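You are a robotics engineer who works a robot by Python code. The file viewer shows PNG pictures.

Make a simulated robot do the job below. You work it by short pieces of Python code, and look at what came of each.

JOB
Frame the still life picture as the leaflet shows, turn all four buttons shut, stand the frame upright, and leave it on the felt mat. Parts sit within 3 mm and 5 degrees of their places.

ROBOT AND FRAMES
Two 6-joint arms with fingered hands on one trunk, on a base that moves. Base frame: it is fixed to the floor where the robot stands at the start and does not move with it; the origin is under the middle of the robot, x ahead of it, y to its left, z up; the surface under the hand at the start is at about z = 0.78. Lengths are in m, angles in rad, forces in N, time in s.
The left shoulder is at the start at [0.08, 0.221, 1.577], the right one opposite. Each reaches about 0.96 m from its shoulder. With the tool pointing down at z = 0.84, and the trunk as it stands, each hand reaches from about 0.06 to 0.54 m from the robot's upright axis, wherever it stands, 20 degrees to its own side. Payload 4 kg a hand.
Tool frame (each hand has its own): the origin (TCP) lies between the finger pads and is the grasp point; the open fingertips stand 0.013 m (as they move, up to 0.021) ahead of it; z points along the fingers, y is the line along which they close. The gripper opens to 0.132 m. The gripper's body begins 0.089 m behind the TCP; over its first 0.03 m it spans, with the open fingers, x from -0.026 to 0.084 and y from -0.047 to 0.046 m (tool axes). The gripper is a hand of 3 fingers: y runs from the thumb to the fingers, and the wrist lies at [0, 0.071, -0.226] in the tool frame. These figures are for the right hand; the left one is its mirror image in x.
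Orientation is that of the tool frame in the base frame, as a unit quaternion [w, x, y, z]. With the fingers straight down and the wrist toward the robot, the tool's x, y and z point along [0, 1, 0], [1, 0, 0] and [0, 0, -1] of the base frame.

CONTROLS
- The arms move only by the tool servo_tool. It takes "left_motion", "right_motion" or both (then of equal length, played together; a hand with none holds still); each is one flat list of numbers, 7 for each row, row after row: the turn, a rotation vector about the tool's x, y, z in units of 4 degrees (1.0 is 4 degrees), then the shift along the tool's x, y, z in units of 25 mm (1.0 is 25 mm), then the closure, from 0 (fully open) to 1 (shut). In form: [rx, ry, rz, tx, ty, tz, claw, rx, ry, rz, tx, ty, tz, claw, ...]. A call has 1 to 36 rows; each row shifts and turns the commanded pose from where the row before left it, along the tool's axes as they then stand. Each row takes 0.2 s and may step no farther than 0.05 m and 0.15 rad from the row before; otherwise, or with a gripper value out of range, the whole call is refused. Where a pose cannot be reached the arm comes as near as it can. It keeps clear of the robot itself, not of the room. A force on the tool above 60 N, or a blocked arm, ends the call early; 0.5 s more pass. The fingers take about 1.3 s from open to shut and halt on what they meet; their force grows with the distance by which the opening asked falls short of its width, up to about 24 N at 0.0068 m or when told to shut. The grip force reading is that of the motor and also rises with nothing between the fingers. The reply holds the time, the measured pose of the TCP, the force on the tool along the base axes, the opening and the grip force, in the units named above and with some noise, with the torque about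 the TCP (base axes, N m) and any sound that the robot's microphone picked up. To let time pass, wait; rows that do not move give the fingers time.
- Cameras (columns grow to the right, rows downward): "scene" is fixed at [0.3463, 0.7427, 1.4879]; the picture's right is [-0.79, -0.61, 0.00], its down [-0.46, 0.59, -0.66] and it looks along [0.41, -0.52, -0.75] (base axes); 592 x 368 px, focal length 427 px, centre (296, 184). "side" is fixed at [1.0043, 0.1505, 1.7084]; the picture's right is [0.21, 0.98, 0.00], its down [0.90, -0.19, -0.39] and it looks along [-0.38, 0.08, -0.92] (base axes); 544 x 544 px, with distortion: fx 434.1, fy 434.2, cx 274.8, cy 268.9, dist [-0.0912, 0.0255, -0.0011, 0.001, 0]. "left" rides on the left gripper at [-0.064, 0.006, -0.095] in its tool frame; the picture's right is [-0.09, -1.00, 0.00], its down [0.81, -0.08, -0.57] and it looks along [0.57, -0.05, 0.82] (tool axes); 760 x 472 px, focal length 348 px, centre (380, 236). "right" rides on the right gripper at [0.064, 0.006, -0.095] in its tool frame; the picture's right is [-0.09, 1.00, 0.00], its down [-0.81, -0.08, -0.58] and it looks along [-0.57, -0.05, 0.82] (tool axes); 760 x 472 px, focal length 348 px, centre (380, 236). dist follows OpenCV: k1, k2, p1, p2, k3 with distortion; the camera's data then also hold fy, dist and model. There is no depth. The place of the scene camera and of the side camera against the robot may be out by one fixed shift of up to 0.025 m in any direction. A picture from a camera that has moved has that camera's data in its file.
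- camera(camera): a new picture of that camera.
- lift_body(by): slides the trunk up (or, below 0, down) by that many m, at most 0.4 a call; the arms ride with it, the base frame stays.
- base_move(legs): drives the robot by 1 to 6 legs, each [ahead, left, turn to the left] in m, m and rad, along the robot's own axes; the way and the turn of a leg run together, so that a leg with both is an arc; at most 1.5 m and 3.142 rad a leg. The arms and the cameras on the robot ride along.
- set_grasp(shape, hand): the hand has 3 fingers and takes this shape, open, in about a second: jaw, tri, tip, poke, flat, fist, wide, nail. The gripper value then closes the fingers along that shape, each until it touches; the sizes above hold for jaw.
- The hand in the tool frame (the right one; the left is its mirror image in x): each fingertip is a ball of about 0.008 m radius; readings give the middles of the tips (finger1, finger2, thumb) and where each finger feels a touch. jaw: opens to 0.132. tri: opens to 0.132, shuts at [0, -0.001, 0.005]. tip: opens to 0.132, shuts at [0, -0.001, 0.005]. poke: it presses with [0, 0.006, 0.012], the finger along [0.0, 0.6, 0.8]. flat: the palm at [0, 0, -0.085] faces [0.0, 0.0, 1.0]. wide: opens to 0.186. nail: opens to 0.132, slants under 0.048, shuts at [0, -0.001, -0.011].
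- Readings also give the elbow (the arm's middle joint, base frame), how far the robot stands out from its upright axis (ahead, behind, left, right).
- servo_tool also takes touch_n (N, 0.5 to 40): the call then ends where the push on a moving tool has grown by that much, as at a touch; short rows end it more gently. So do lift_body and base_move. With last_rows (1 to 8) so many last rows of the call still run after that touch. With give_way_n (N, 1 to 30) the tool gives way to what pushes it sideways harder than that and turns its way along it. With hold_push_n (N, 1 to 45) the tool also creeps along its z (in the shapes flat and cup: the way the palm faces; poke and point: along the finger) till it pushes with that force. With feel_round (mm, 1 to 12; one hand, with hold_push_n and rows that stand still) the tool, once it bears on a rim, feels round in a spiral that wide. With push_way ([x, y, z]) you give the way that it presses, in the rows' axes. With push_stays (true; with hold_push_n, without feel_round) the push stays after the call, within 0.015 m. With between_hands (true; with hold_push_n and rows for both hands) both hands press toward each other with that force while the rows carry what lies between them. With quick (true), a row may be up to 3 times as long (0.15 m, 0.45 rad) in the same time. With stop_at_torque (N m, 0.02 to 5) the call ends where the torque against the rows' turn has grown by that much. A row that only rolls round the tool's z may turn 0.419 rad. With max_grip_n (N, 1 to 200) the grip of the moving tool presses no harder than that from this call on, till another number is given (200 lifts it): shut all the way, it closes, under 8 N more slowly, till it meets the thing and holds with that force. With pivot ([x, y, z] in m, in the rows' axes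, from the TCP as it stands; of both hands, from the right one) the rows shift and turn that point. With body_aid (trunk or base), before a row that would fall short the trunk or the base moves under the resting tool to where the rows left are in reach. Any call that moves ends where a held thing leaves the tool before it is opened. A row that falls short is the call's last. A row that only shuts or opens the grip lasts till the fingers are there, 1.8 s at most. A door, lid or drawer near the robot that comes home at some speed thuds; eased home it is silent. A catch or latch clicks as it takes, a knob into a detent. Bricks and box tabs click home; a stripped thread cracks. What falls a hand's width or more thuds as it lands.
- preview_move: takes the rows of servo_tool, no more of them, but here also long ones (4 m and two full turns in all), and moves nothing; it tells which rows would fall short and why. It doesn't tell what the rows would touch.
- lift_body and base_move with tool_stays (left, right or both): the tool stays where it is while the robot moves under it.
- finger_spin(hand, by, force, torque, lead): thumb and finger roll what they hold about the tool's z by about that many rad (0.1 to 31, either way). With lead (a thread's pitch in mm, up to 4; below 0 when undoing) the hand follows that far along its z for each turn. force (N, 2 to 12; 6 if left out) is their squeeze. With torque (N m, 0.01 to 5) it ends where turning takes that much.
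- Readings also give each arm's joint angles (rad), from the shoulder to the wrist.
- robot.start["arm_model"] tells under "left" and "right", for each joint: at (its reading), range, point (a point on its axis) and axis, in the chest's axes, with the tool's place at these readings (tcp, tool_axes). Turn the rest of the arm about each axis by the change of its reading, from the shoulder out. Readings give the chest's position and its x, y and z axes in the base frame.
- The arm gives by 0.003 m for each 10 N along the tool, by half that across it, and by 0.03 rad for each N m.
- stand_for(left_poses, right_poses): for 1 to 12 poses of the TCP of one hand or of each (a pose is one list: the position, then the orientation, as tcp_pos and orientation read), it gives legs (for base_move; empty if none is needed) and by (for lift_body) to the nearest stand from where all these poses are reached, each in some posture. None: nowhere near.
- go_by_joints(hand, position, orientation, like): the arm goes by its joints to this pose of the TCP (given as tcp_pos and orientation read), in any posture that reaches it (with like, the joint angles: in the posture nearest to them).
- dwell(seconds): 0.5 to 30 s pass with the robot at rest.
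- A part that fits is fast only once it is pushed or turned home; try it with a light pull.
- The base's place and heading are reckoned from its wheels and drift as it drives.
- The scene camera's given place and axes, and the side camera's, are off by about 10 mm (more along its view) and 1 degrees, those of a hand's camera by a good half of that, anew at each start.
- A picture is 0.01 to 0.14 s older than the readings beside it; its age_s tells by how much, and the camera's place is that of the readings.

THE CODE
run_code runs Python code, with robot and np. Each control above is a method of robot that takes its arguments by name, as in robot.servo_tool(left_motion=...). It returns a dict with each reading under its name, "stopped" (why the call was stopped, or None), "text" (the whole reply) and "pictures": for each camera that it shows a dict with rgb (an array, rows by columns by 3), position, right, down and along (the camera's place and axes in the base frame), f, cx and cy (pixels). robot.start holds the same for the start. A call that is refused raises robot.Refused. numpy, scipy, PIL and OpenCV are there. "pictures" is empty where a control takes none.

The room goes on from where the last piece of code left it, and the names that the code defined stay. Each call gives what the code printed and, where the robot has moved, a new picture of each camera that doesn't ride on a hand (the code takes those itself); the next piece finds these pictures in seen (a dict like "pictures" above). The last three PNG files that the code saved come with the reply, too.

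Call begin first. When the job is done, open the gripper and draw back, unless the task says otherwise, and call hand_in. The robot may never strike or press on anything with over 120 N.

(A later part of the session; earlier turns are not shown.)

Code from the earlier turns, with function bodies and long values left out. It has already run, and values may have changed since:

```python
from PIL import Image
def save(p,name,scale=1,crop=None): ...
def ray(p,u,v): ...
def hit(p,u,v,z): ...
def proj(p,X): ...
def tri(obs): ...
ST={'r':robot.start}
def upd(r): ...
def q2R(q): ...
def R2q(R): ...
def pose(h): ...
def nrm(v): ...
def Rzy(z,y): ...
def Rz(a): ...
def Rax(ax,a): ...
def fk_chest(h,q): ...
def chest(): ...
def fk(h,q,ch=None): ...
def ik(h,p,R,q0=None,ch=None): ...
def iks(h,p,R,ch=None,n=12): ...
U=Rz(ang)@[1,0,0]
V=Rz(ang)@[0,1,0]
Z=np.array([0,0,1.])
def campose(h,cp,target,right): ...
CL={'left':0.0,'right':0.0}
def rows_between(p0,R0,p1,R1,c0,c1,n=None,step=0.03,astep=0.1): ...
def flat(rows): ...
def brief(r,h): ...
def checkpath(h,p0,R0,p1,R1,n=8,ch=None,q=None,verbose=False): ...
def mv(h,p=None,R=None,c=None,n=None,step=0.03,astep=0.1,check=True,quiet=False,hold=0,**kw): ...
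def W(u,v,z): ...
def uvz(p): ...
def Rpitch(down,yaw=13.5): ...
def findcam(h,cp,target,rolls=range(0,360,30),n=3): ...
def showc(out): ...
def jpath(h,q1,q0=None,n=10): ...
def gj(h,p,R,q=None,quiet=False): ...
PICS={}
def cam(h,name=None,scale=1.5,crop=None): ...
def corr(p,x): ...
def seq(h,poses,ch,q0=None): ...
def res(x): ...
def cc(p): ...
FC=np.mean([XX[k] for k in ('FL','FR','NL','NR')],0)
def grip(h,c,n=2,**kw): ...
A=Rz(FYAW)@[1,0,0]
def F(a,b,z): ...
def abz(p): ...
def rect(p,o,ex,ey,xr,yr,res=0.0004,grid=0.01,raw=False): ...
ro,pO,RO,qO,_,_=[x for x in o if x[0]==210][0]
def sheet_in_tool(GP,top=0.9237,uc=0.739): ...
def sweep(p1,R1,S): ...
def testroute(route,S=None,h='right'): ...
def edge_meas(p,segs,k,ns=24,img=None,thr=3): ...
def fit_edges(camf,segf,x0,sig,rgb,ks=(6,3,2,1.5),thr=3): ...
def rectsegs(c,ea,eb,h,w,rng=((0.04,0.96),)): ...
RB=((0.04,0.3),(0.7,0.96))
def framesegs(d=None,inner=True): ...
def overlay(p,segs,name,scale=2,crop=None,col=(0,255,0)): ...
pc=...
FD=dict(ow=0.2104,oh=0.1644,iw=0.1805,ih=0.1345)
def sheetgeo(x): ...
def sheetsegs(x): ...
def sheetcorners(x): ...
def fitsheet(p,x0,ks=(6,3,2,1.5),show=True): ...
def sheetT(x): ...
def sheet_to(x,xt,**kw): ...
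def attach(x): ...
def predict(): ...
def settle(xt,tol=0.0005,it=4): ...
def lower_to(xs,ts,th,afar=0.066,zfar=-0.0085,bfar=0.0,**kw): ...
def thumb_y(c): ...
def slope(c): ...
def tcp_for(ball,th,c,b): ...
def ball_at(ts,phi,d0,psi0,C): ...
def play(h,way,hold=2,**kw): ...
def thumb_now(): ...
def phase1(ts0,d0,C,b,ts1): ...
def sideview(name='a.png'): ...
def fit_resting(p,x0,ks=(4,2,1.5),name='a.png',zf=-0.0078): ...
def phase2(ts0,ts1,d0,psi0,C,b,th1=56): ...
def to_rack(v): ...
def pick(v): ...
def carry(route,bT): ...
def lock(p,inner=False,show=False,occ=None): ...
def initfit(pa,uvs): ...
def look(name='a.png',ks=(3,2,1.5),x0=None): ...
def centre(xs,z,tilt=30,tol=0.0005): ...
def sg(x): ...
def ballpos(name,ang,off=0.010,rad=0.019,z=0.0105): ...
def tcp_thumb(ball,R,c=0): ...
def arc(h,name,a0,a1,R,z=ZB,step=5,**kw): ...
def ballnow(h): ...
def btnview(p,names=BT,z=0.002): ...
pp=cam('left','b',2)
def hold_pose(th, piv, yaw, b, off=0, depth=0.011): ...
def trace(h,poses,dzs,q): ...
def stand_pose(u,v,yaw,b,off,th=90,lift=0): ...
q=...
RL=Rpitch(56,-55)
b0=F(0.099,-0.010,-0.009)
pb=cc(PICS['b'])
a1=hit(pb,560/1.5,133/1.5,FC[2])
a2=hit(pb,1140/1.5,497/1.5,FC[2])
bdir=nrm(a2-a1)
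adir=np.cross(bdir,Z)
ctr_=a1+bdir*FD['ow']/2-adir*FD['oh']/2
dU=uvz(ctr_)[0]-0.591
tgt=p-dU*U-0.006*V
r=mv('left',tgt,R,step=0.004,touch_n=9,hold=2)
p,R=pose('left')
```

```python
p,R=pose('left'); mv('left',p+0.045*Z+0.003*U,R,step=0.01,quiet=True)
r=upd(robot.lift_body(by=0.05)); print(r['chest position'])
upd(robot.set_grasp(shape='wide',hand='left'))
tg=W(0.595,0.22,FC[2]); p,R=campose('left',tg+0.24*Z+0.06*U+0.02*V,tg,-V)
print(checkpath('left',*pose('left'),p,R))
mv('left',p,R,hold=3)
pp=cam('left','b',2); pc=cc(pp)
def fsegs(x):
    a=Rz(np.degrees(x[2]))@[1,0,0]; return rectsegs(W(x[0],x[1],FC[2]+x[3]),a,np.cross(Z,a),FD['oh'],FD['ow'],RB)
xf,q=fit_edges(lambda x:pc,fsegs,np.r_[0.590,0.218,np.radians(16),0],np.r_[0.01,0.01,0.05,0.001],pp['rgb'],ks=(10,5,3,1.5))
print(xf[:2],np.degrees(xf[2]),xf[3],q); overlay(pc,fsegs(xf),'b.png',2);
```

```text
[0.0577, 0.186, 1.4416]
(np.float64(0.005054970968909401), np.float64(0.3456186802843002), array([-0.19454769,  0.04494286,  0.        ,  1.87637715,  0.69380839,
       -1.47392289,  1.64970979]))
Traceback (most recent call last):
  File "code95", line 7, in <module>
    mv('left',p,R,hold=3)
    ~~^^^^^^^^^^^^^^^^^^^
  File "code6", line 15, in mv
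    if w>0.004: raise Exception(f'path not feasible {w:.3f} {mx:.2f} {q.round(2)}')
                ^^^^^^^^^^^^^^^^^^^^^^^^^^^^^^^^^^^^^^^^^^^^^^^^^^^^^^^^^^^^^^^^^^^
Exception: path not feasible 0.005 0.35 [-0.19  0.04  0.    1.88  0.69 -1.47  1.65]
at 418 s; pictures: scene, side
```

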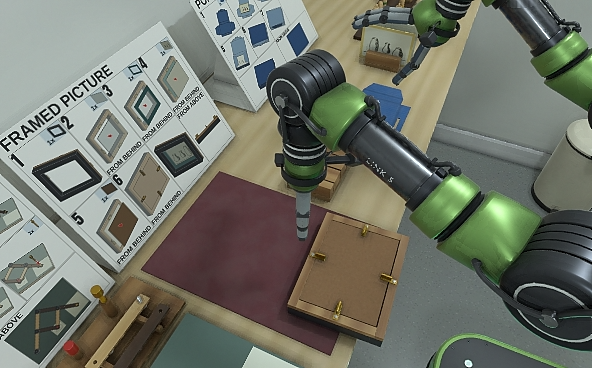

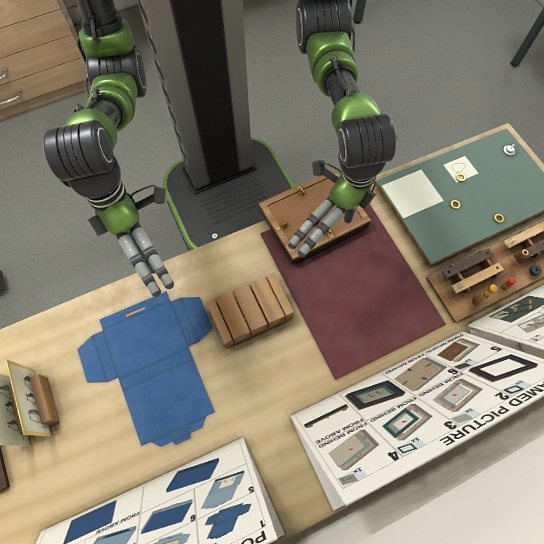

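```python
mv('left',W(0.74,0.22,0.97),Rpitch(42,-40),quiet=True)
mv('left',p,R,hold=3)
pp=cam('left','b',2); pc=cc(pp)
def fsegs(x):
    a=Rz(np.degrees(x[2]))@[1,0,0]; return rectsegs(W(x[0],x[1],FC[2]+x[3]),a,np.cross(Z,a),FD['oh'],FD['ow'],RB)
xf,q=fit_edges(lambda x:pc,fsegs,np.r_[0.590,0.218,np.radians(16),0],np.r_[0.01,0.01,0.05,0.001],pp['rgb'],ks=(10,5,3,1.5))
print(xf[:2],np.degrees(xf[2]),xf[3],q); overlay(pc,fsegs(xf),'b.png',2);
```

```text
left t 424.8 p [0.5578, 0.3727, 0.9429] F [-1.1, -0.1, 0.0] T [-0.01, 0.01, 0.01] gap 0.1845 grip 0.2 stopped None
    left joints allow a turn about the tool's z of: [0.873, -1.047] | left_mean force: [0.08, 0.17, 0.21]
    err mm [-1.  -1.4 -1.3] deg [ 0.23 -0.03  0.02]
[0.58699692 0.22302902] 16.798618675361872 -0.00012172935313749822 [(12, 0.09, 0.12), (12, -0.06, 0.25), (12, 0.05, 0.07), (12, -0.05, 0.17)]
at 425 s; pictures: scene, side, b.png
```

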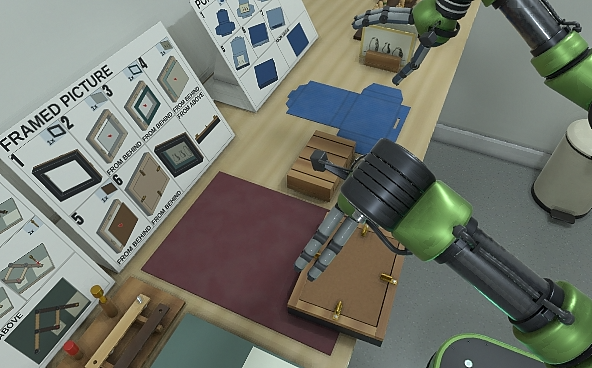

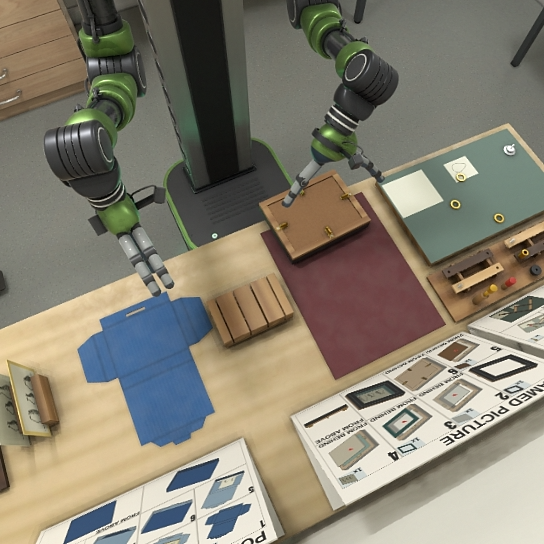

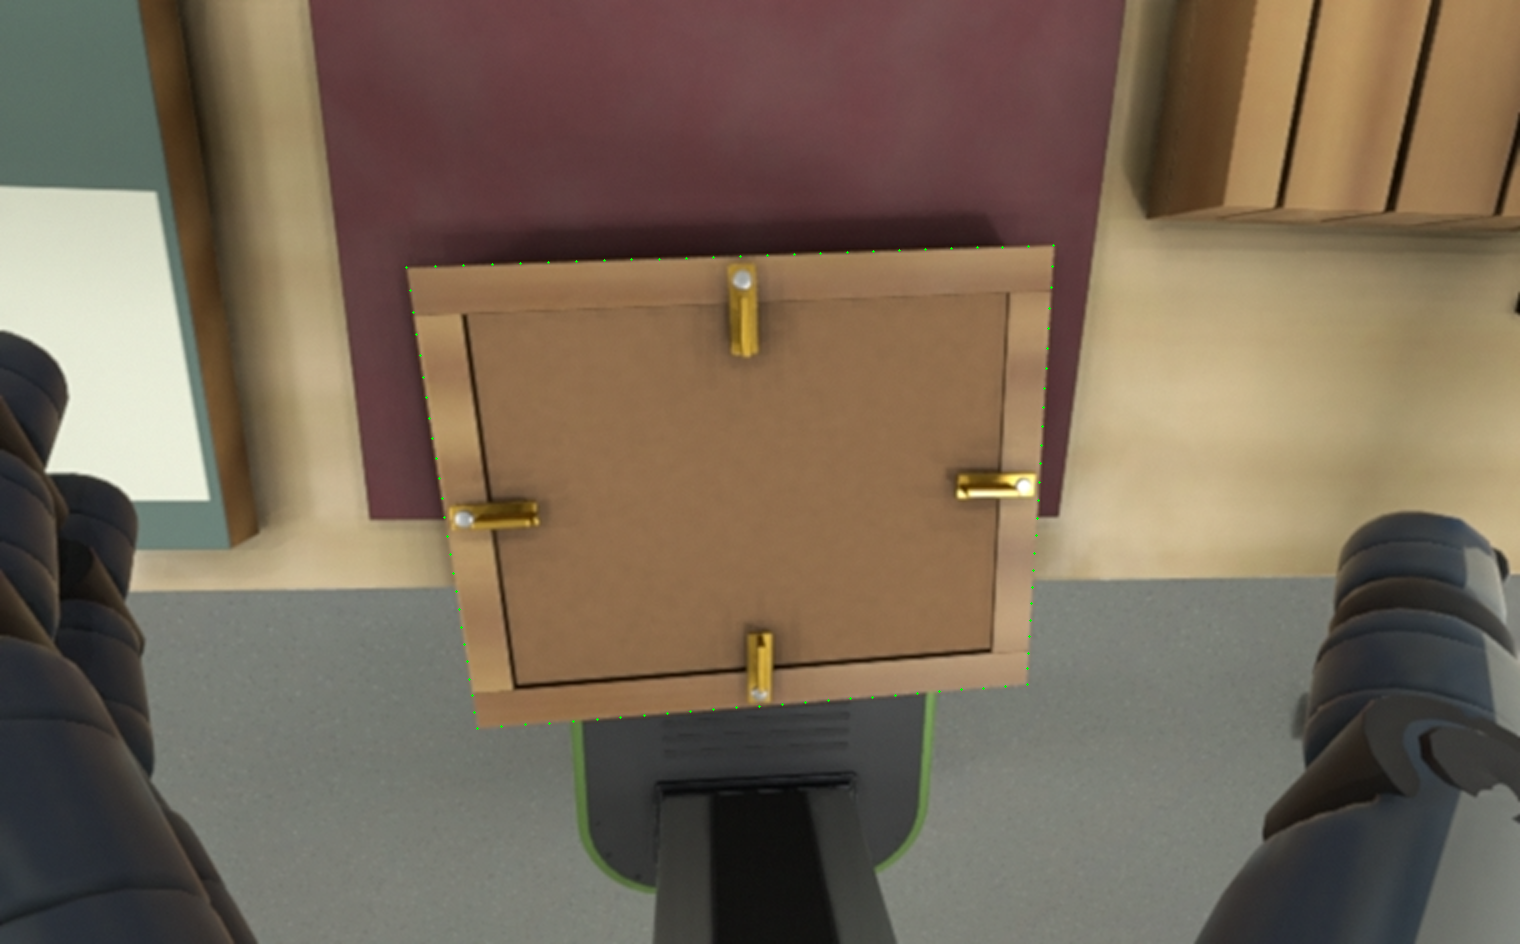

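```python
YW=np.degrees(xf[2]); A2=Rz(YW)@[1,0,0]; B2=np.cross(Z,A2); FC2=W(xf[0],xf[1],FC[2])
piv=FC2+FD['oh']/2*A2-0.034*Z
OFF=-7; BG=-0.027
pg,Rgp=hold_pose(0,piv,YW,BG,OFF,depth=0.0125); print(uvz(pg))
o=findcam('left',W(0.60,0.55,0.99),W(0.57,0.2,0.85),rolls=(180,210,240),n=2); showc(o)
rt=[(W(0.55,-0.05,0.98),Rpitch(25,YW)),(W(0.46,0.12,0.93),Rpitch(5,YW)),(pg-0.045*A2+0.03*Z,Rgp),(pg-0.045*A2,Rgp),(pg,Rgp)]
testroute(rt)
p0,R0=pose('right'); rows=[]
for p1,R1 in rt: rows+=rows_between(p0,R0,p1,R1,0.45,0.45,n=5); p0,R0=p1,R1
print(robot.preview_move(right_motion=flat(rows))['text'])
```

```text
[0.51450692 0.19180621 0.79872296]
180 [0.588 0.445 0.944] z [-0.05 -0.54 -0.84] y [-0.99  0.17 -0.05] [ 0.48  0.08  0.    1.77  0.84 -1.47  2.77] 0.23 1.12
180 [0.588 0.445 0.944] z [-0.05 -0.54 -0.84] y [-0.99  0.17 -0.05] [ 0.48  0.08  0.    1.77 -2.3   1.47 -0.37] 0.54 2.99
210 [0.591 0.445 0.943] z [ 0.24 -0.6  -0.77] y [-0.8   0.33 -0.5 ] [ 0.59 -0.01  0.    1.73  1.27 -1.42  2.2 ] 0.58 0.8
210 [0.591 0.445 0.943] z [ 0.24 -0.6  -0.77] y [-0.8   0.33 -0.5 ] [ 0.59 -0.01  0.    1.73 -1.87  1.42 -0.94] 0.59 2.89
240 [0.593 0.445 0.944] z [ 0.44 -0.69 -0.57] y [-0.4   0.42 -0.82] [ 0.68  0.01  0.    1.52  1.65 -1.62  1.62] 0.38 0.97
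240 [0.593 0.445 0.944] z [ 0.44 -0.69 -0.57] y [-0.4   0.42 -0.82] [ 0.68  0.01  0.    1.52 -1.49  1.62 -1.52] 0.38 3.17
0.0 0.08 [ 0.05 -0.48  0.    2.3   0.04 -1.39 -0.09] low over rack 
0.0 0.18 [-1.17 -0.54  0.    1.99 -0.76 -1.17  1.34] low over rack 
0.0 0.09 [-1.3  -0.22  0.    1.3  -1.15 -1.06  1.86] low over rack 
0.0 0.02 [-1.3  -0.17  0.    1.14 -1.21 -1.02  1.97] low over rack 
0.0 0.02 [-1.13 -0.12  0.    1.1  -1.27 -0.89  1.91] low over rack 
every row is in reach
right fingertips at the last pose, as now bent (base frame): [[0.449, 0.318, 0.871], [0.456, 0.295, 0.871], [0.469, 0.311, 0.723]]
at 425 s; pictures: scene, side
```

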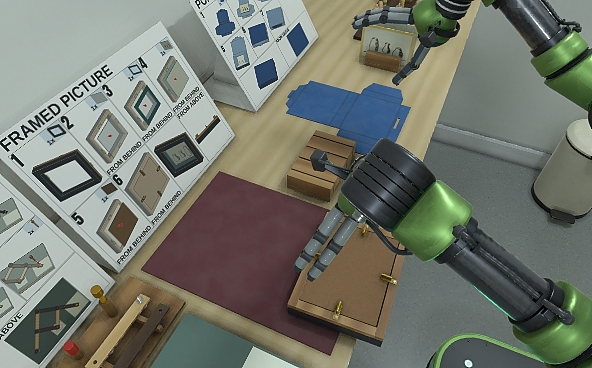

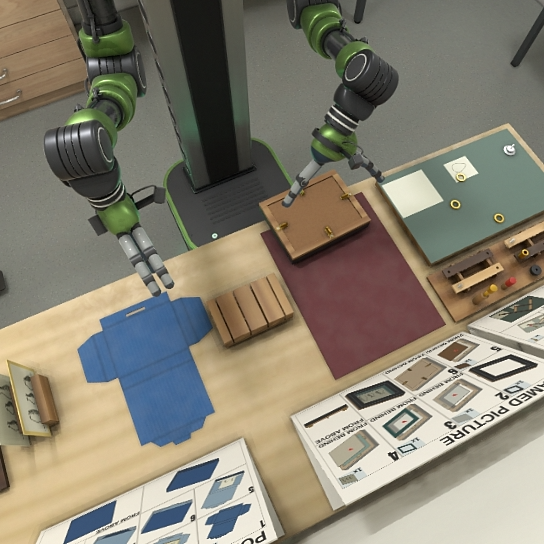

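```python
_,pS2,RS2,qS2,_,_=[x for x in o if x[0]==210][0]
mv('left',pose('left')[0]+0.03*Z+0.1*V,quiet=True)
mv('left',pS2,RS2)
for i,(p1,R1) in enumerate(rt[:4]): r=mv('right',p1,R1,c=0.42,step=0.02,astep=0.06,quiet=i<3,hold=2 if i==3 else 0); assert not r['stopped']
pl_=cam('left'); Image.fromarray(pl_['rgb']).rotate(210,Image.BICUBIC).resize((1520,944),Image.LANCZOS).save('a.png'); cam('right','b',1.5);
```

```text
left t 429.9 p [0.4726, 0.5707, 0.9412] F [-0.1, -0.8, 0.4] T [-0.03, 0.0, 0.01] gap 0.1845 grip 0.0 stopped None
    left joints allow a turn about the tool's z of: [0.873, -0.698]
    err mm [ 2.3 -0.3 -2.2] deg [-0.04 -0.11 -0.18]
right t 437.5 p [0.4117, 0.2948, 0.7998] F [0.0, -0.5, 0.2] T [-0.01, -0.02, 0.02] gap 0.0763 grip 0.1 stopped None
    right joints allow a turn about the tool's z of: [0.698, -1.222] | right_mean force: [0.14, 0.0, -0.96]
    err mm [-0.7  1.2  1.1] deg [-0.24  0.01  0.24]
at 438 s; pictures: scene, side, a.png, b.png
```

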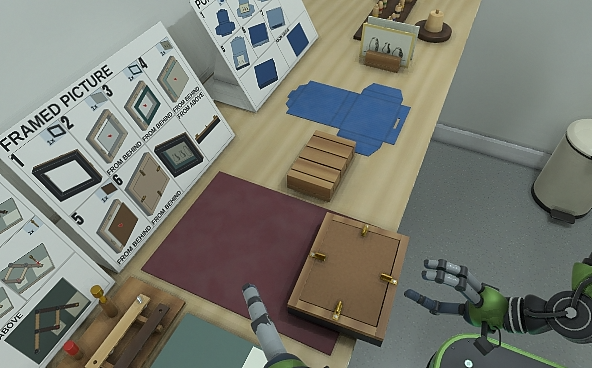

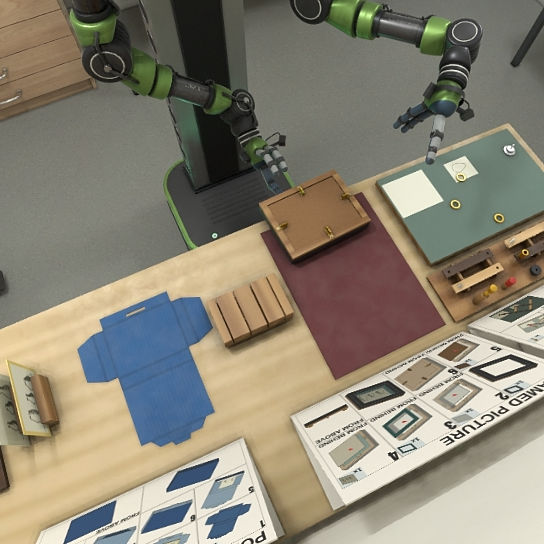

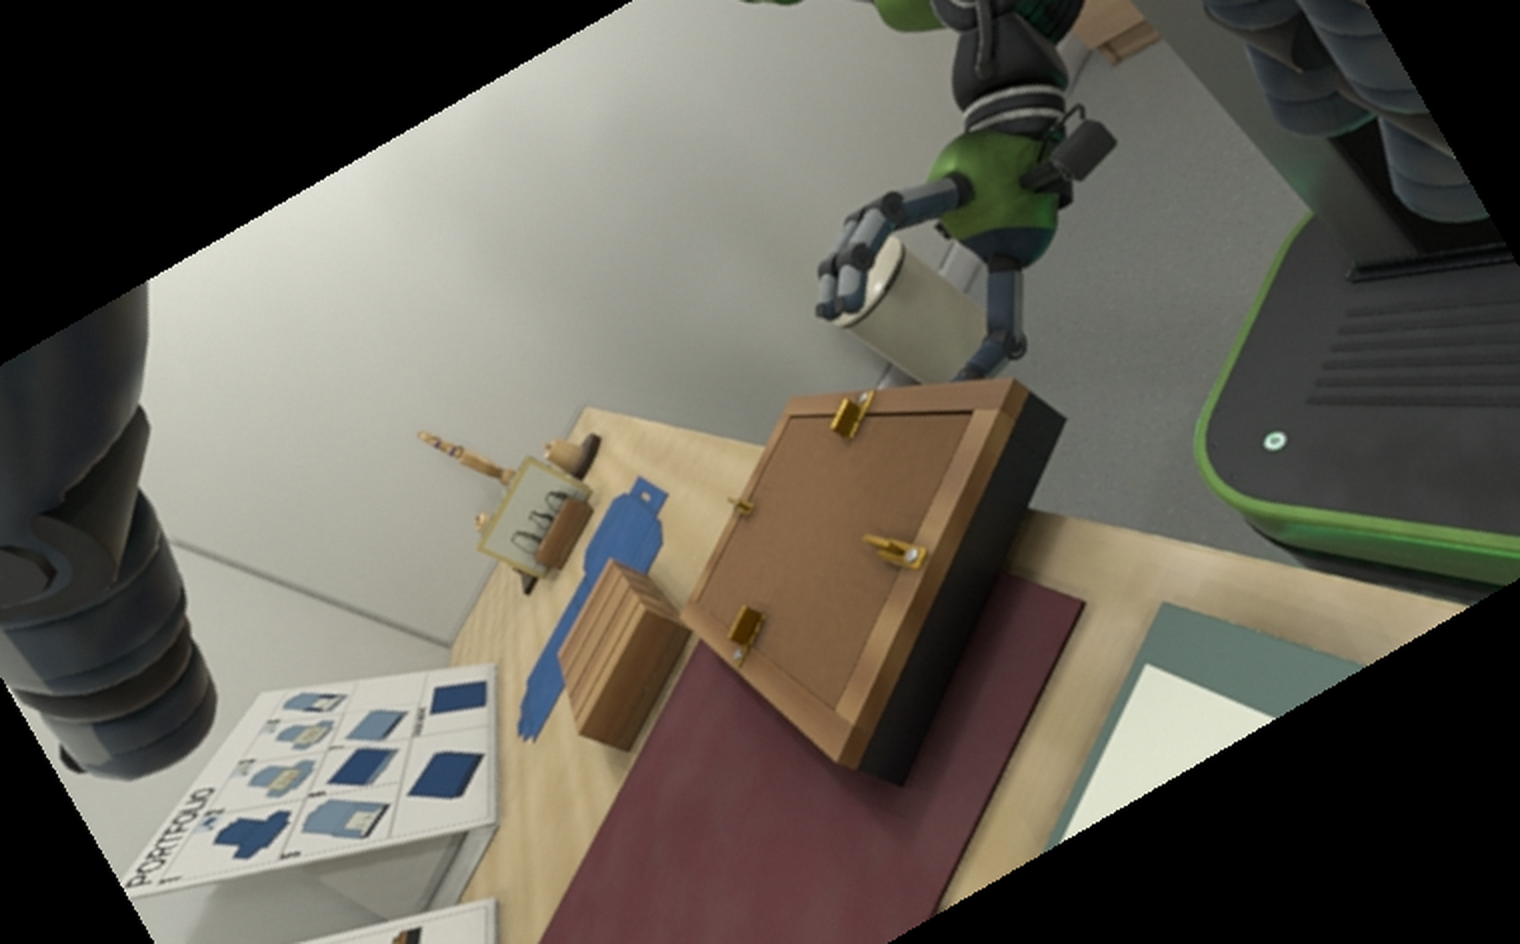

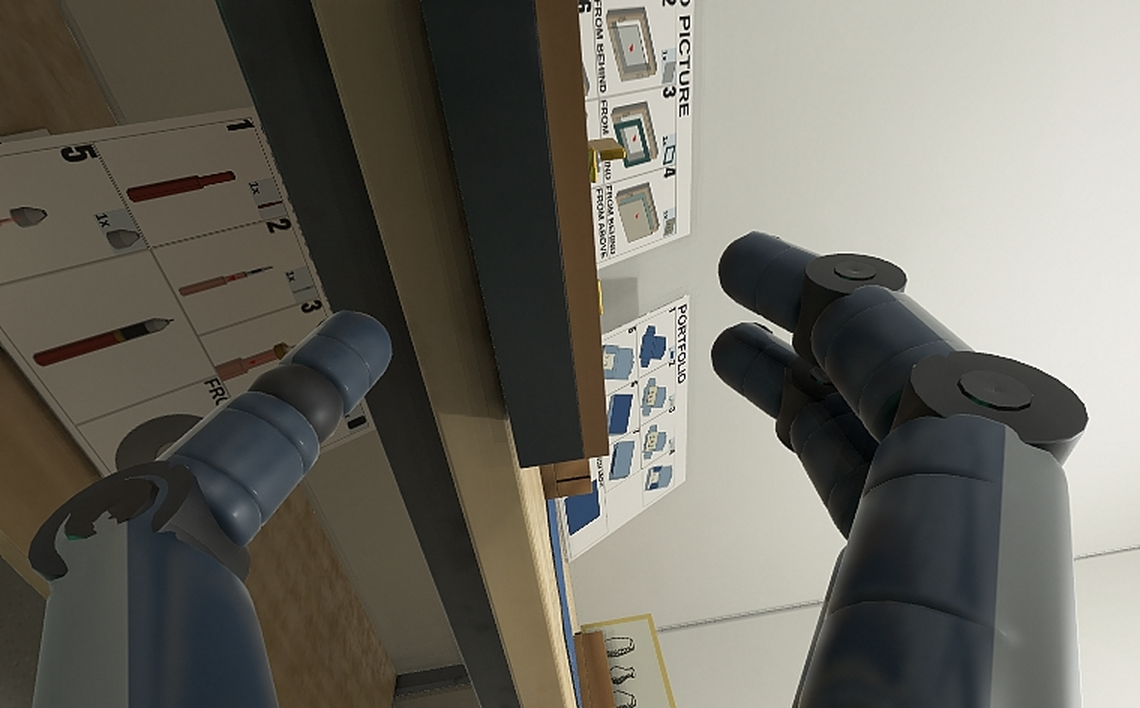

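```python
r=mv('right',pg-0.012*A2+0.0005*Z,Rgp,c=0.55,step=0.006,touch_n=3,quiet=True); assert not r['stopped']
r=mv('right',pg+0.0005*Z,Rgp,step=0.003,touch_n=3,hold=2); assert not r['stopped']
def tips2():
    p,R=pose('right'); T=np.array(ST['r']['right_fingertips'])@R.T+p-FC2
    return (np.stack([T@A2+FD['oh']/2,T@B2,T[:,2]],1)*1000).round(1).tolist()
print(tips2())
r=upd(robot.servo_tool(right_motion=flat([[0,0,0,0,0,0,c] for c in (0.6,0.65,0.69,0.73,0.77,0.82,0.9,1,1,1,1)]))); CL['right']=1; brief(r,'right'); print(tips2())
pl_=cam('left'); Image.fromarray(pl_['rgb']).rotate(210,Image.BICUBIC).resize((1520,944),Image.LANCZOS).save('a.png'); cam('right','b',1.5);
```

```text
right t 440.8 p [0.4548, 0.3078, 0.7995] F [-0.2, 0.6, 0.3] T [0.02, -0.04, 0.02] gap 0.0585 grip 0.1 stopped None
    right joints allow a turn about the tool's z of: [0.698, -1.222] | right_mean force: [0.0, 0.01, 0.05]
    err mm [-0.7  1.2  0.3] deg [-0.04  0.39 -0.21]
[[8.3, -13.8, 20.2], [7.4, -37.3, 20.6], [15.5, -25.6, -54.3]]
right t 443.6 p [0.455, 0.3078, 0.799] F [0.5, -1.0, 0.7] T [0.0, -0.01, -0.01] gap 0.0339 grip 23.9 stopped None
    right joints allow a turn about the tool's z of: [0.698, -1.222] | right_mean force: [0.31, 0.27, -0.05] | right_touch: [[0.0119, 0.0172, 0.0039], [-0.012, 0.0163, 0.0045], [0.0001, -0.0171, 0.0032]]
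[[10.0, -13.9, 5.4], [9.2, -37.5, 6.2], [12.0, -25.5, -39.1]]
at 444 s; pictures: scene, side, a.png, b.png
```

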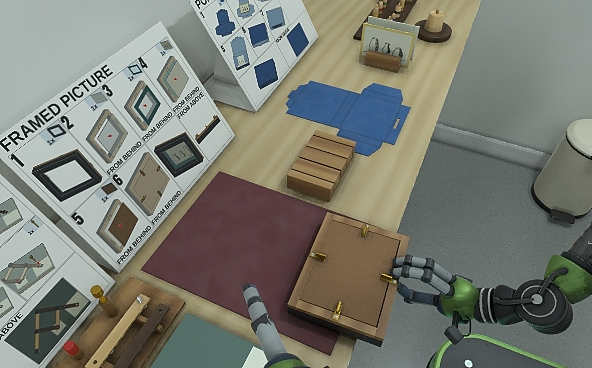

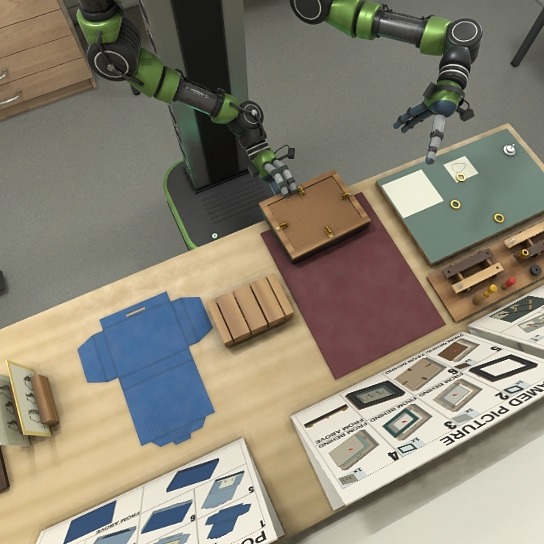

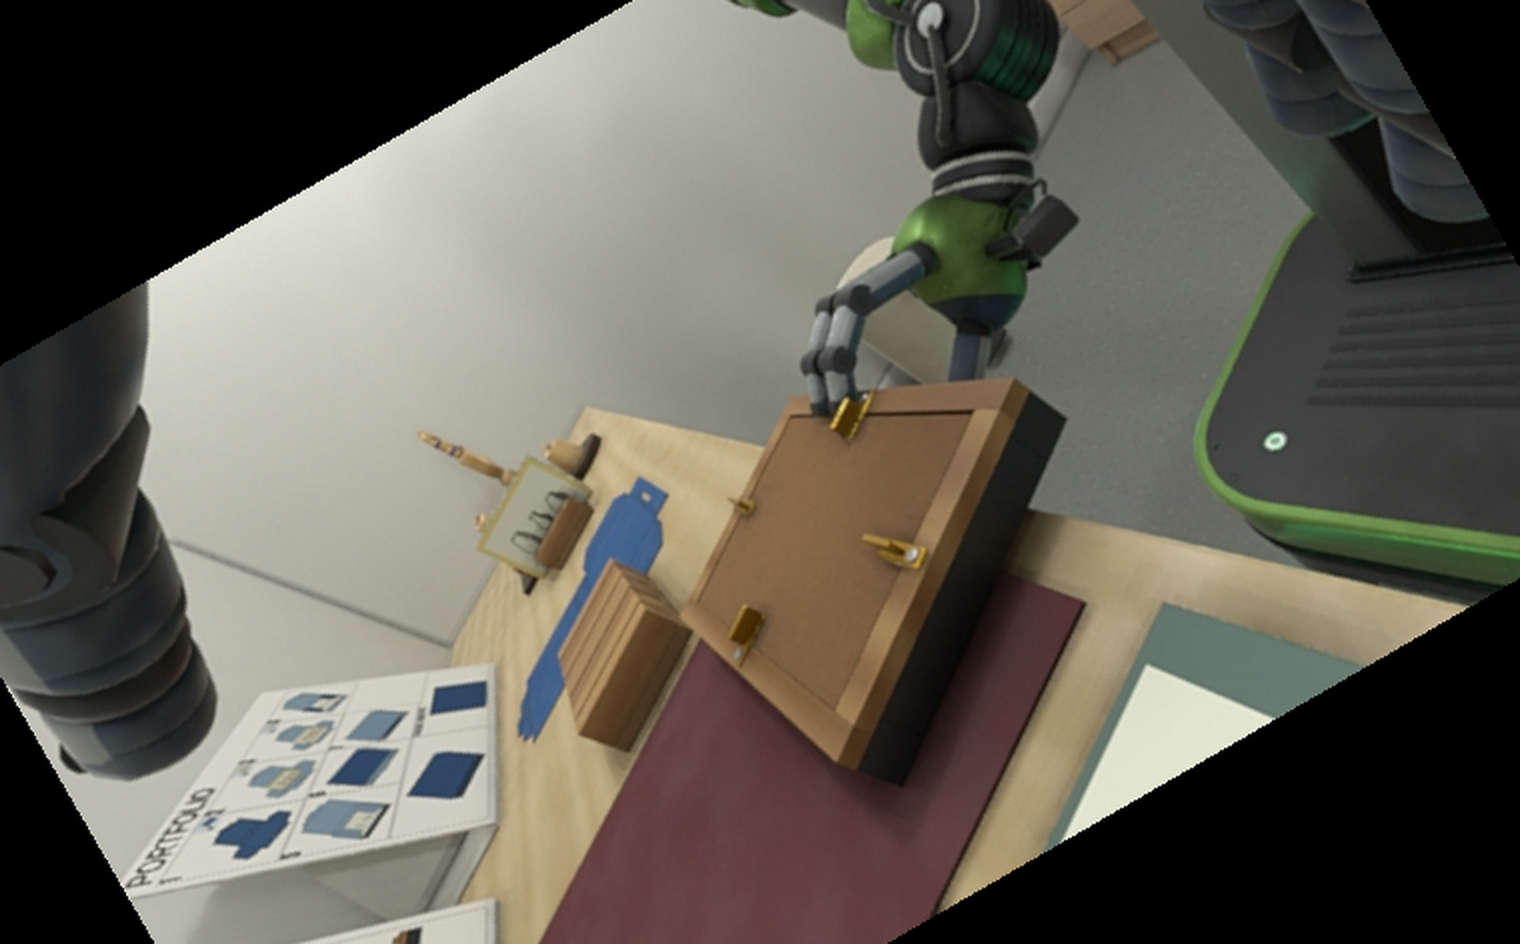

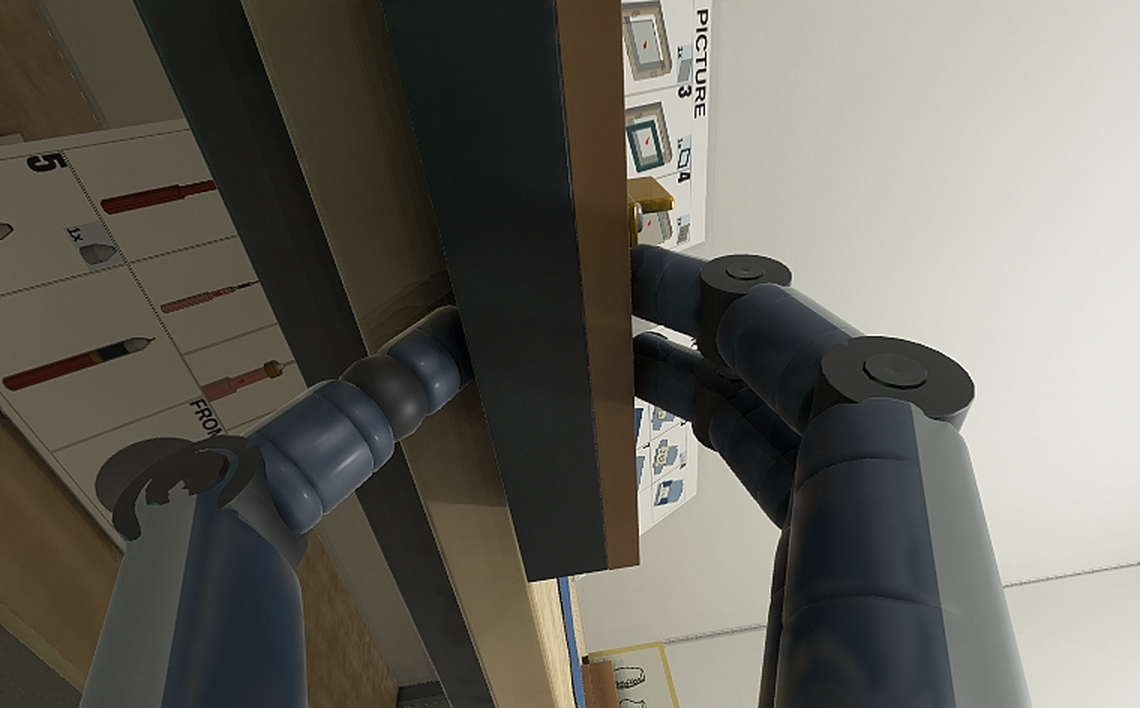

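```python
G0=pose('right')
def tilt_pose(th,shift=np.zeros(3)):
    Rr=Rax(B2,th); return piv+Rr@(G0[0]-piv)+shift,Rr@G0[1]
c0,C0=chest(); print(c0)
for dz in (0.09,0.11,0.125):
    print(dz); trace('right',[tilt_pose(t) for t in (40,60,70,80,90)]+[(tilt_pose(90)[0]+0.04*Z,tilt_pose(90)[1])],[dz]*6,np.array([-0.75,0,0,1.6,0,-1.5,0.6]))
r=play('right',[(*tilt_pose(t),1) for t in (1,2,3.5,5,7,9,11,13,15)],hold=3,touch_n=10)
assert not r['stopped']
pl_=cam('left'); Image.fromarray(pl_['rgb']).rotate(210,Image.BICUBIC).resize((1520,944),Image.LANCZOS).save('a.png')
```

```text
[0.0553 0.188  1.4419]
0.09
   [0.562 0.196 0.896] [-0.78 -0.1   1.55 -0.2  -1.25  0.78] 0.0 elbow [ 0.18 -0.05  1.16] wrist [0.41 0.19 1.08]
   [0.607 0.198 0.926] [-0.59  0.13  1.5   0.03 -1.68  0.55] 0.0 elbow [ 0.25 -0.    1.17] wrist [0.53 0.19 1.15]
   [0.633 0.2   0.935] [-0.52  0.29  1.34  0.11 -1.84  0.5 ] 0.0 elbow [0.3  0.02 1.18] wrist [0.59 0.2  1.17]
   [0.66  0.201 0.939] [-0.47  0.48  1.07  0.17 -1.93  0.45] 0.0 elbow [0.36 0.05 1.22] wrist [0.66 0.2  1.18]
   [0.687 0.203 0.939] [-0.42  0.78  0.53  0.21 -1.86  0.38] 0.0 elbow [0.44 0.07 1.29] wrist [0.73 0.21 1.17]
   [0.687 0.203 0.979] [-0.42  0.74  0.72  0.22 -2.01  0.42] 0.0048 elbow [0.43 0.07 1.28] wrist [0.74 0.21 1.21]
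0.11
   [0.562 0.196 0.896] [-0.78 -0.08  1.48 -0.21 -1.19  0.79] 0.0 elbow [ 0.18 -0.05  1.18] wrist [0.41 0.19 1.08]
   [0.607 0.198 0.926] [-0.59  0.14  1.44  0.03 -1.62  0.55] 0.0 elbow [ 0.25 -0.    1.19] wrist [0.53 0.19 1.15]
   [0.633 0.2   0.935] [-0.52  0.3   1.28  0.11 -1.78  0.49] 0.0 elbow [0.3  0.02 1.21] wrist [0.59 0.2  1.17]
   [0.66  0.201 0.939] [-0.47  0.5   0.99  0.17 -1.86  0.44] 0.0 elbow [0.36 0.05 1.24] wrist [0.66 0.2  1.18]
   [0.687 0.203 0.939] [-0.42  0.91  0.21  0.2  -1.67  0.34] 0.0009 elbow [0.46 0.08 1.35] wrist [0.73 0.21 1.17]
   [0.687 0.203 0.979] [-0.42  0.74  0.67  0.22 -1.96  0.4 ] 0.0 elbow [0.43 0.07 1.3 ] wrist [0.73 0.21 1.21]
0.125
   [0.562 0.196 0.896] [-0.78 -0.07  1.42 -0.21 -1.14  0.8 ] 0.0 elbow [ 0.18 -0.04  1.19] wrist [0.41 0.19 1.08]
   [0.607 0.198 0.926] [-0.59  0.14  1.39  0.03 -1.58  0.55] 0.0 elbow [0.25 0.   1.2 ] wrist [0.53 0.19 1.15]
   [0.633 0.2   0.935] [-0.52  0.3   1.22  0.11 -1.74  0.49] 0.0 elbow [0.3  0.02 1.22] wrist [0.59 0.2  1.17]
   [0.66  0.201 0.939] [-0.47  0.51  0.93  0.17 -1.81  0.43] 0.0 elbow [0.37 0.05 1.26] wrist [0.66 0.2  1.18]
   [0.687 0.203 0.939] [-0.42  0.89  0.21  0.2  -1.63  0.33] 0.0063 elbow [0.46 0.08 1.36] wrist [0.72 0.2  1.17]
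   [0.687 0.203 0.979] [-0.42  0.77  0.57  0.21 -1.89  0.39] 0.0 elbow [0.44 0.07 1.33] wrist [0.73 0.21 1.21]
right t 446.3 p [0.4637, 0.3105, 0.8381] F [-0.4, 0.4, -1.8] T [0.01, 0.05, -0.01] gap 0.0339 grip 23.9 stopped None
    right joints allow a turn about the tool's z of: [0.873, -4.887] | right_mean force: [-0.15, -0.04, -1.99] | right_touch: [[0.0123, 0.018, 0.0041], [-0.0119, 0.0172, 0.0049], [0.0, -0.0167, 0.0026]]
    err abz mm [-0.5  0.1 -0.8]
at 446 s; pictures: scene, side, a.png
```

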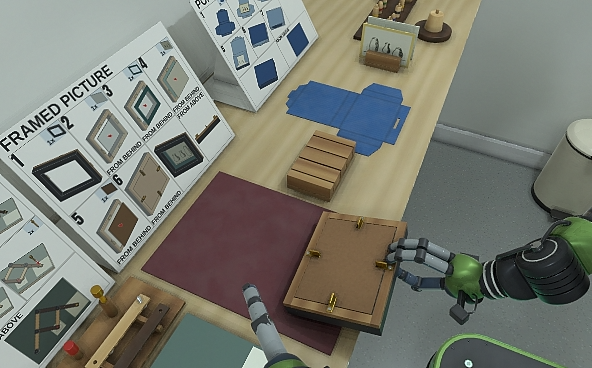

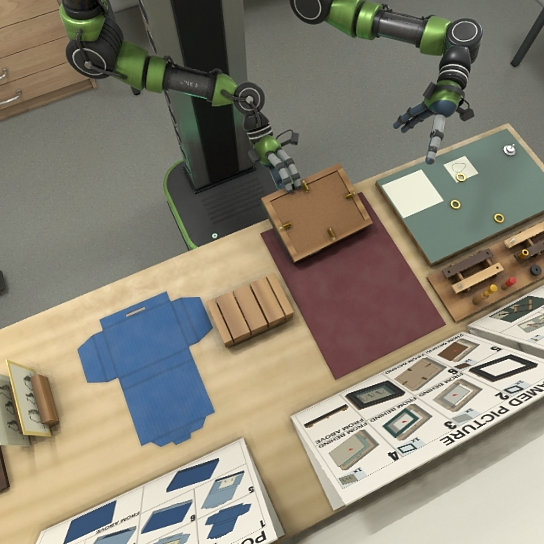

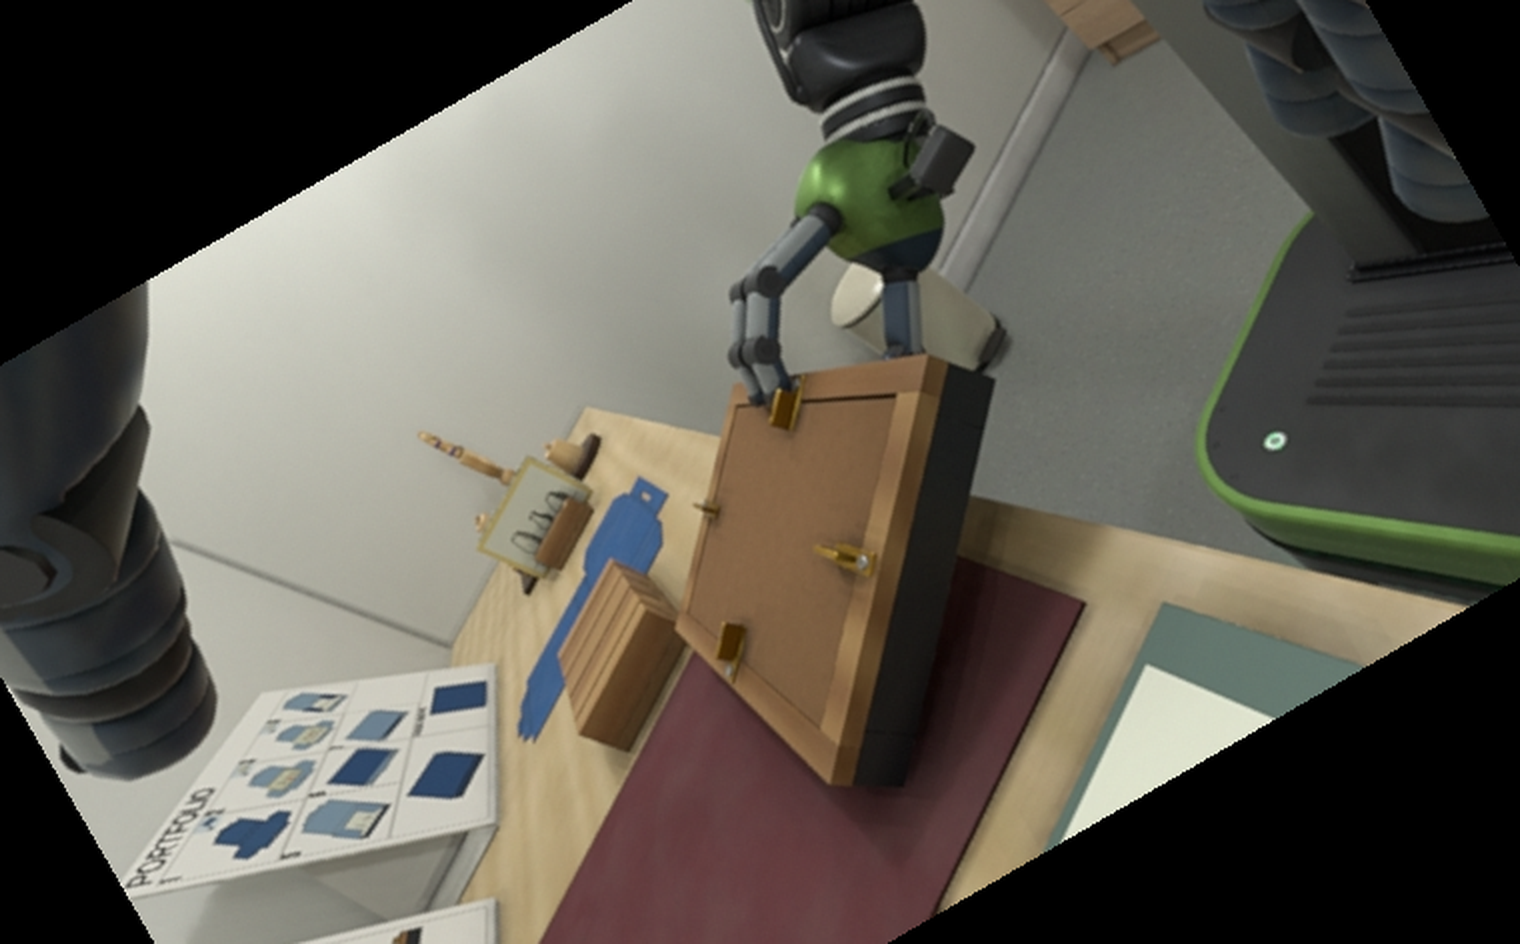

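```python
r=play('right',[(*tilt_pose(t),1) for t in np.arange(17.5,40.1,2.5)],hold=3,touch_n=10)
assert not r['stopped']
r=upd(robot.lift_body(by=0.092,tool_stays='both',touch_n=10)); brief(r,'right'); print(r['chest position'],(pose('right')[0]-tilt_pose(40)[0])*1000)
pl_=cam('left'); Image.fromarray(pl_['rgb']).rotate(210,Image.BICUBIC).resize((1520,944),Image.LANCZOS).save('a.png')
trace('right',[tilt_pose(t) for t in (60,70,80,90)],[chest()[0][2]-c0[2]]*4,np.array(r['right_joint angles']))
```

```text
right t 449.9 p [0.5017, 0.3198, 0.8968] F [-0.5, 0.9, -3.2] T [-0.02, 0.12, -0.01] gap 0.0336 grip 23.8 stopped None
    right joints allow a turn about the tool's z of: [1.745, -4.014] | right_mean force: [-0.19, -0.26, -3.02] | right_touch: [[0.0119, 0.0174, 0.0042], [-0.0118, 0.0179, 0.0044], [0.0002, -0.0164, 0.0033]]
    err abz mm [ 0.6 -2.1  1.1]
right t 456.1 p [0.5017, 0.3201, 0.8965] F [-1.0, -0.9, -2.4] T [-0.04, 0.09, 0.0] gap 0.0336 grip 24.6 stopped None
    right_touch: [[0.0123, 0.0178, 0.003], [-0.0122, 0.0184, 0.0041], [-0.0005, -0.0176, 0.0033]]
[0.0561, 0.1887, 1.5332] [ 1.35049907 -1.3906286   0.80654331]
   [0.607 0.198 0.926] [-0.59  0.13  1.5   0.03 -1.68  0.55] 0.0 elbow [ 0.25 -0.    1.17] wrist [0.53 0.19 1.15]
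   [0.633 0.2   0.935] [-0.52  0.29  1.34  0.11 -1.84  0.5 ] 0.0 elbow [0.3  0.02 1.19] wrist [0.59 0.2  1.17]
   [0.66  0.201 0.939] [-0.47  0.49  1.06  0.17 -1.92  0.45] 0.0 elbow [0.36 0.05 1.22] wrist [0.66 0.2  1.18]
   [0.687 0.203 0.939] [-0.42  0.79  0.52  0.21 -1.85  0.38] 0.0 elbow [0.44 0.07 1.3 ] wrist [0.73 0.21 1.17]
at 456 s; pictures: scene, side, a.png
```

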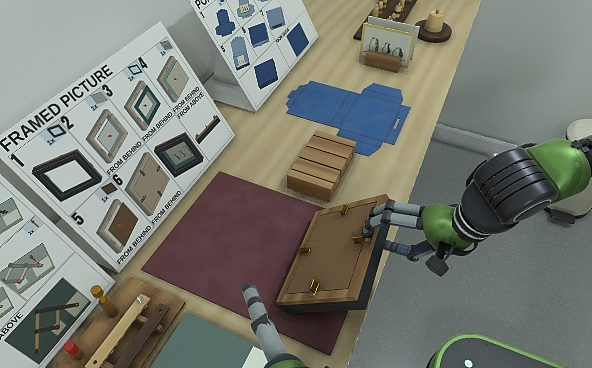

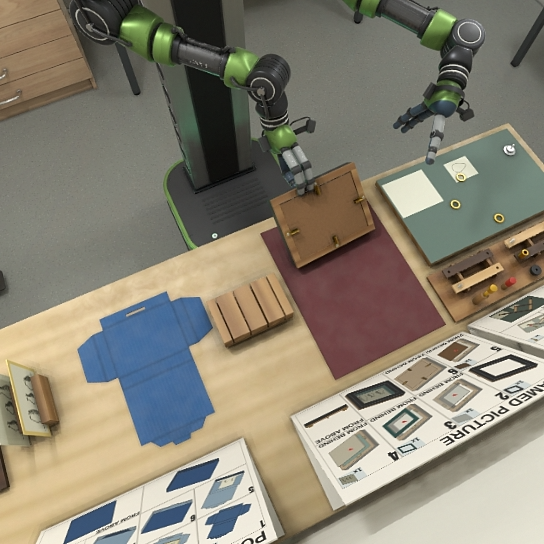

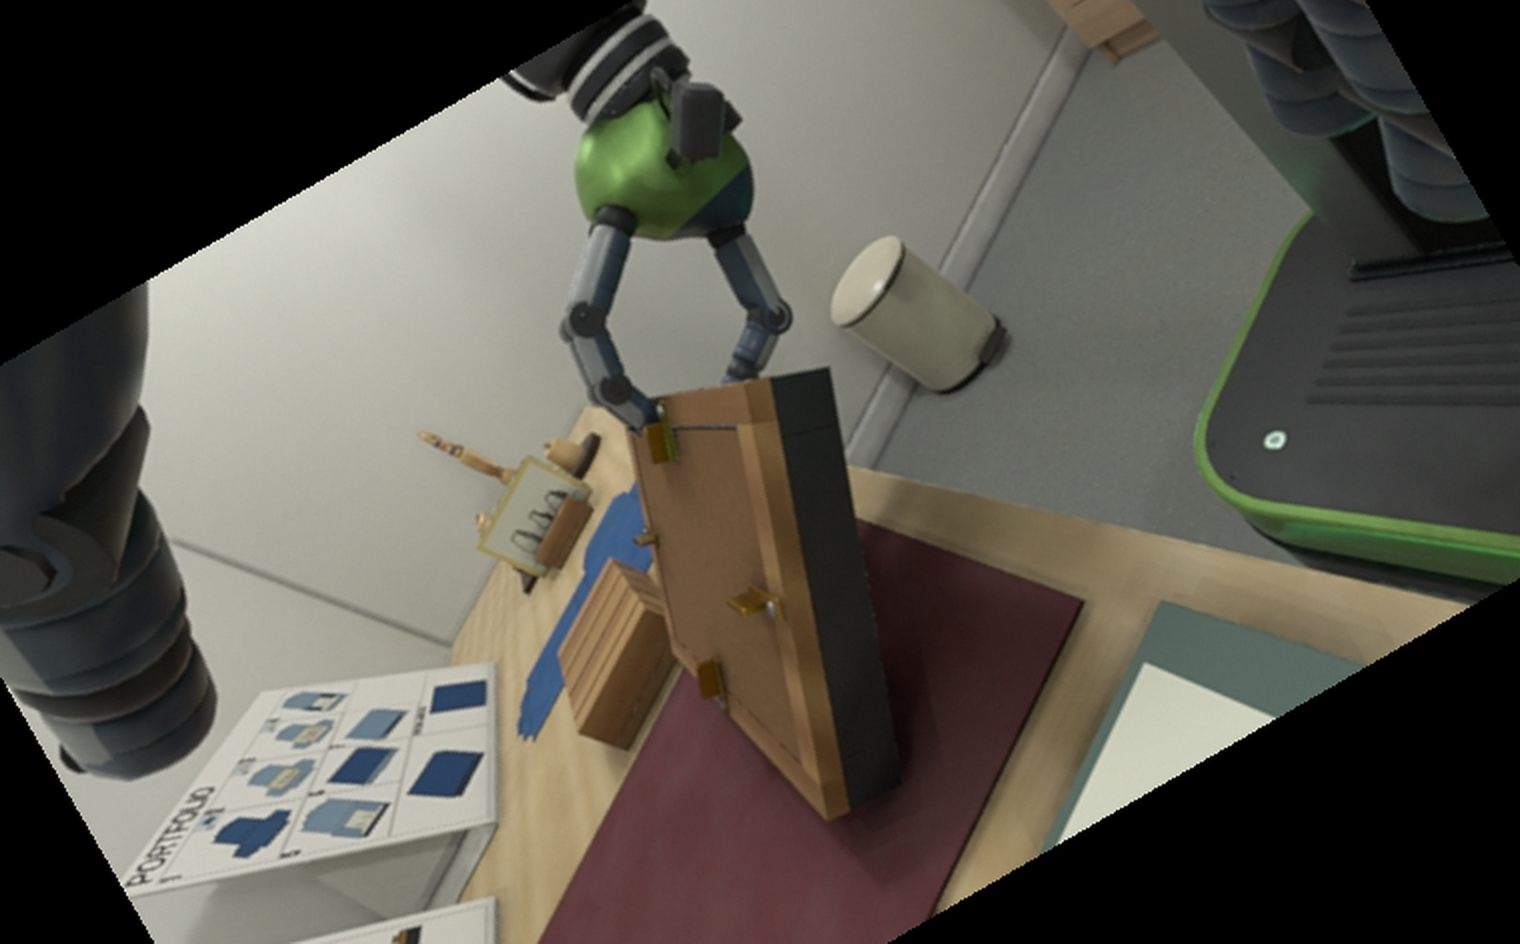

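```python
r=play('right',[(*tilt_pose(t),1) for t in list(np.arange(42.5,85.1,2.5))+[87,88.5,89.5]],hold=4,touch_n=12)
print(r['right_joint angles'])
pl_=cam('left'); pc=cc(pl_)
def boxgeo(x):
    # x: U,V,z of the bottom front edge's middle, yaw, tilt, in-plane roll
    a=Rz(np.degrees(x[3]))@[1,0,0]; b=np.cross(Z,a); Rf=Rax(a,np.degrees(x[5]))@Rax(b,np.degrees(x[4]))
    return W(*x[:3]),Rf@(-a),Rf@b,Rf@Z
def boxedges(x):
    o_,up,b,back=boxgeo(x); P=lambda h,s,d:o_+h*FD['oh']*up+s*FD['ow']/2*b+d*0.034*back
    E={'Lf':(P(0,1,0),P(1,1,0)),'Lb':(P(0,1,1),P(1,1,1)),'Lbot':(P(0,1,0),P(0,1,1)),'Ltop':(P(1,1,0),P(1,1,1)),'Tf':(P(1,1,0),P(1,-1,0)),'Tb':(P(1,1,1),P(1,-1,1)),'Bf':(P(0,1,0),P(0,-1,0)),'Rf':(P(0,-1,0),P(1,-1,0)),'Bb':(P(0,1,1),P(0,-1,1)),'Rb':(P(0,-1,1),P(1,-1,1))}
    return {k:(v[0],v[1],((0.08,0.92),)) for k,v in E.items()}
xb=np.r_[uvz(piv),np.radians(YW),np.radians(89.5),0]
im=overlay(pc,list(boxedges(xb).values()),None,2); Image.fromarray(im).rotate(210,Image.BICUBIC).save('a.png'); cam('right','b',1.5);
```

```text
right t 462.7 p [0.6209, 0.3588, 0.9389] F [0.4, -1.2, -3.2] T [-0.06, 0.1, 0.04] gap 0.0336 grip 23.7 stopped None
    right joints allow a turn about the tool's z of: [2.618, -3.491] | right_mean force: [-0.21, -0.26, -2.29] | right_touch: [[0.0112, 0.0182, 0.0034], [-0.012, 0.0174, 0.0043], [0.0006, -0.0167, 0.0028]]
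    err abz mm [ 1.7  0.7 -0. ]
[-0.426, 0.716, 0.0, 0.667, 0.213, -1.911, 0.398]
at 463 s; pictures: scene, side, a.png, b.png
```

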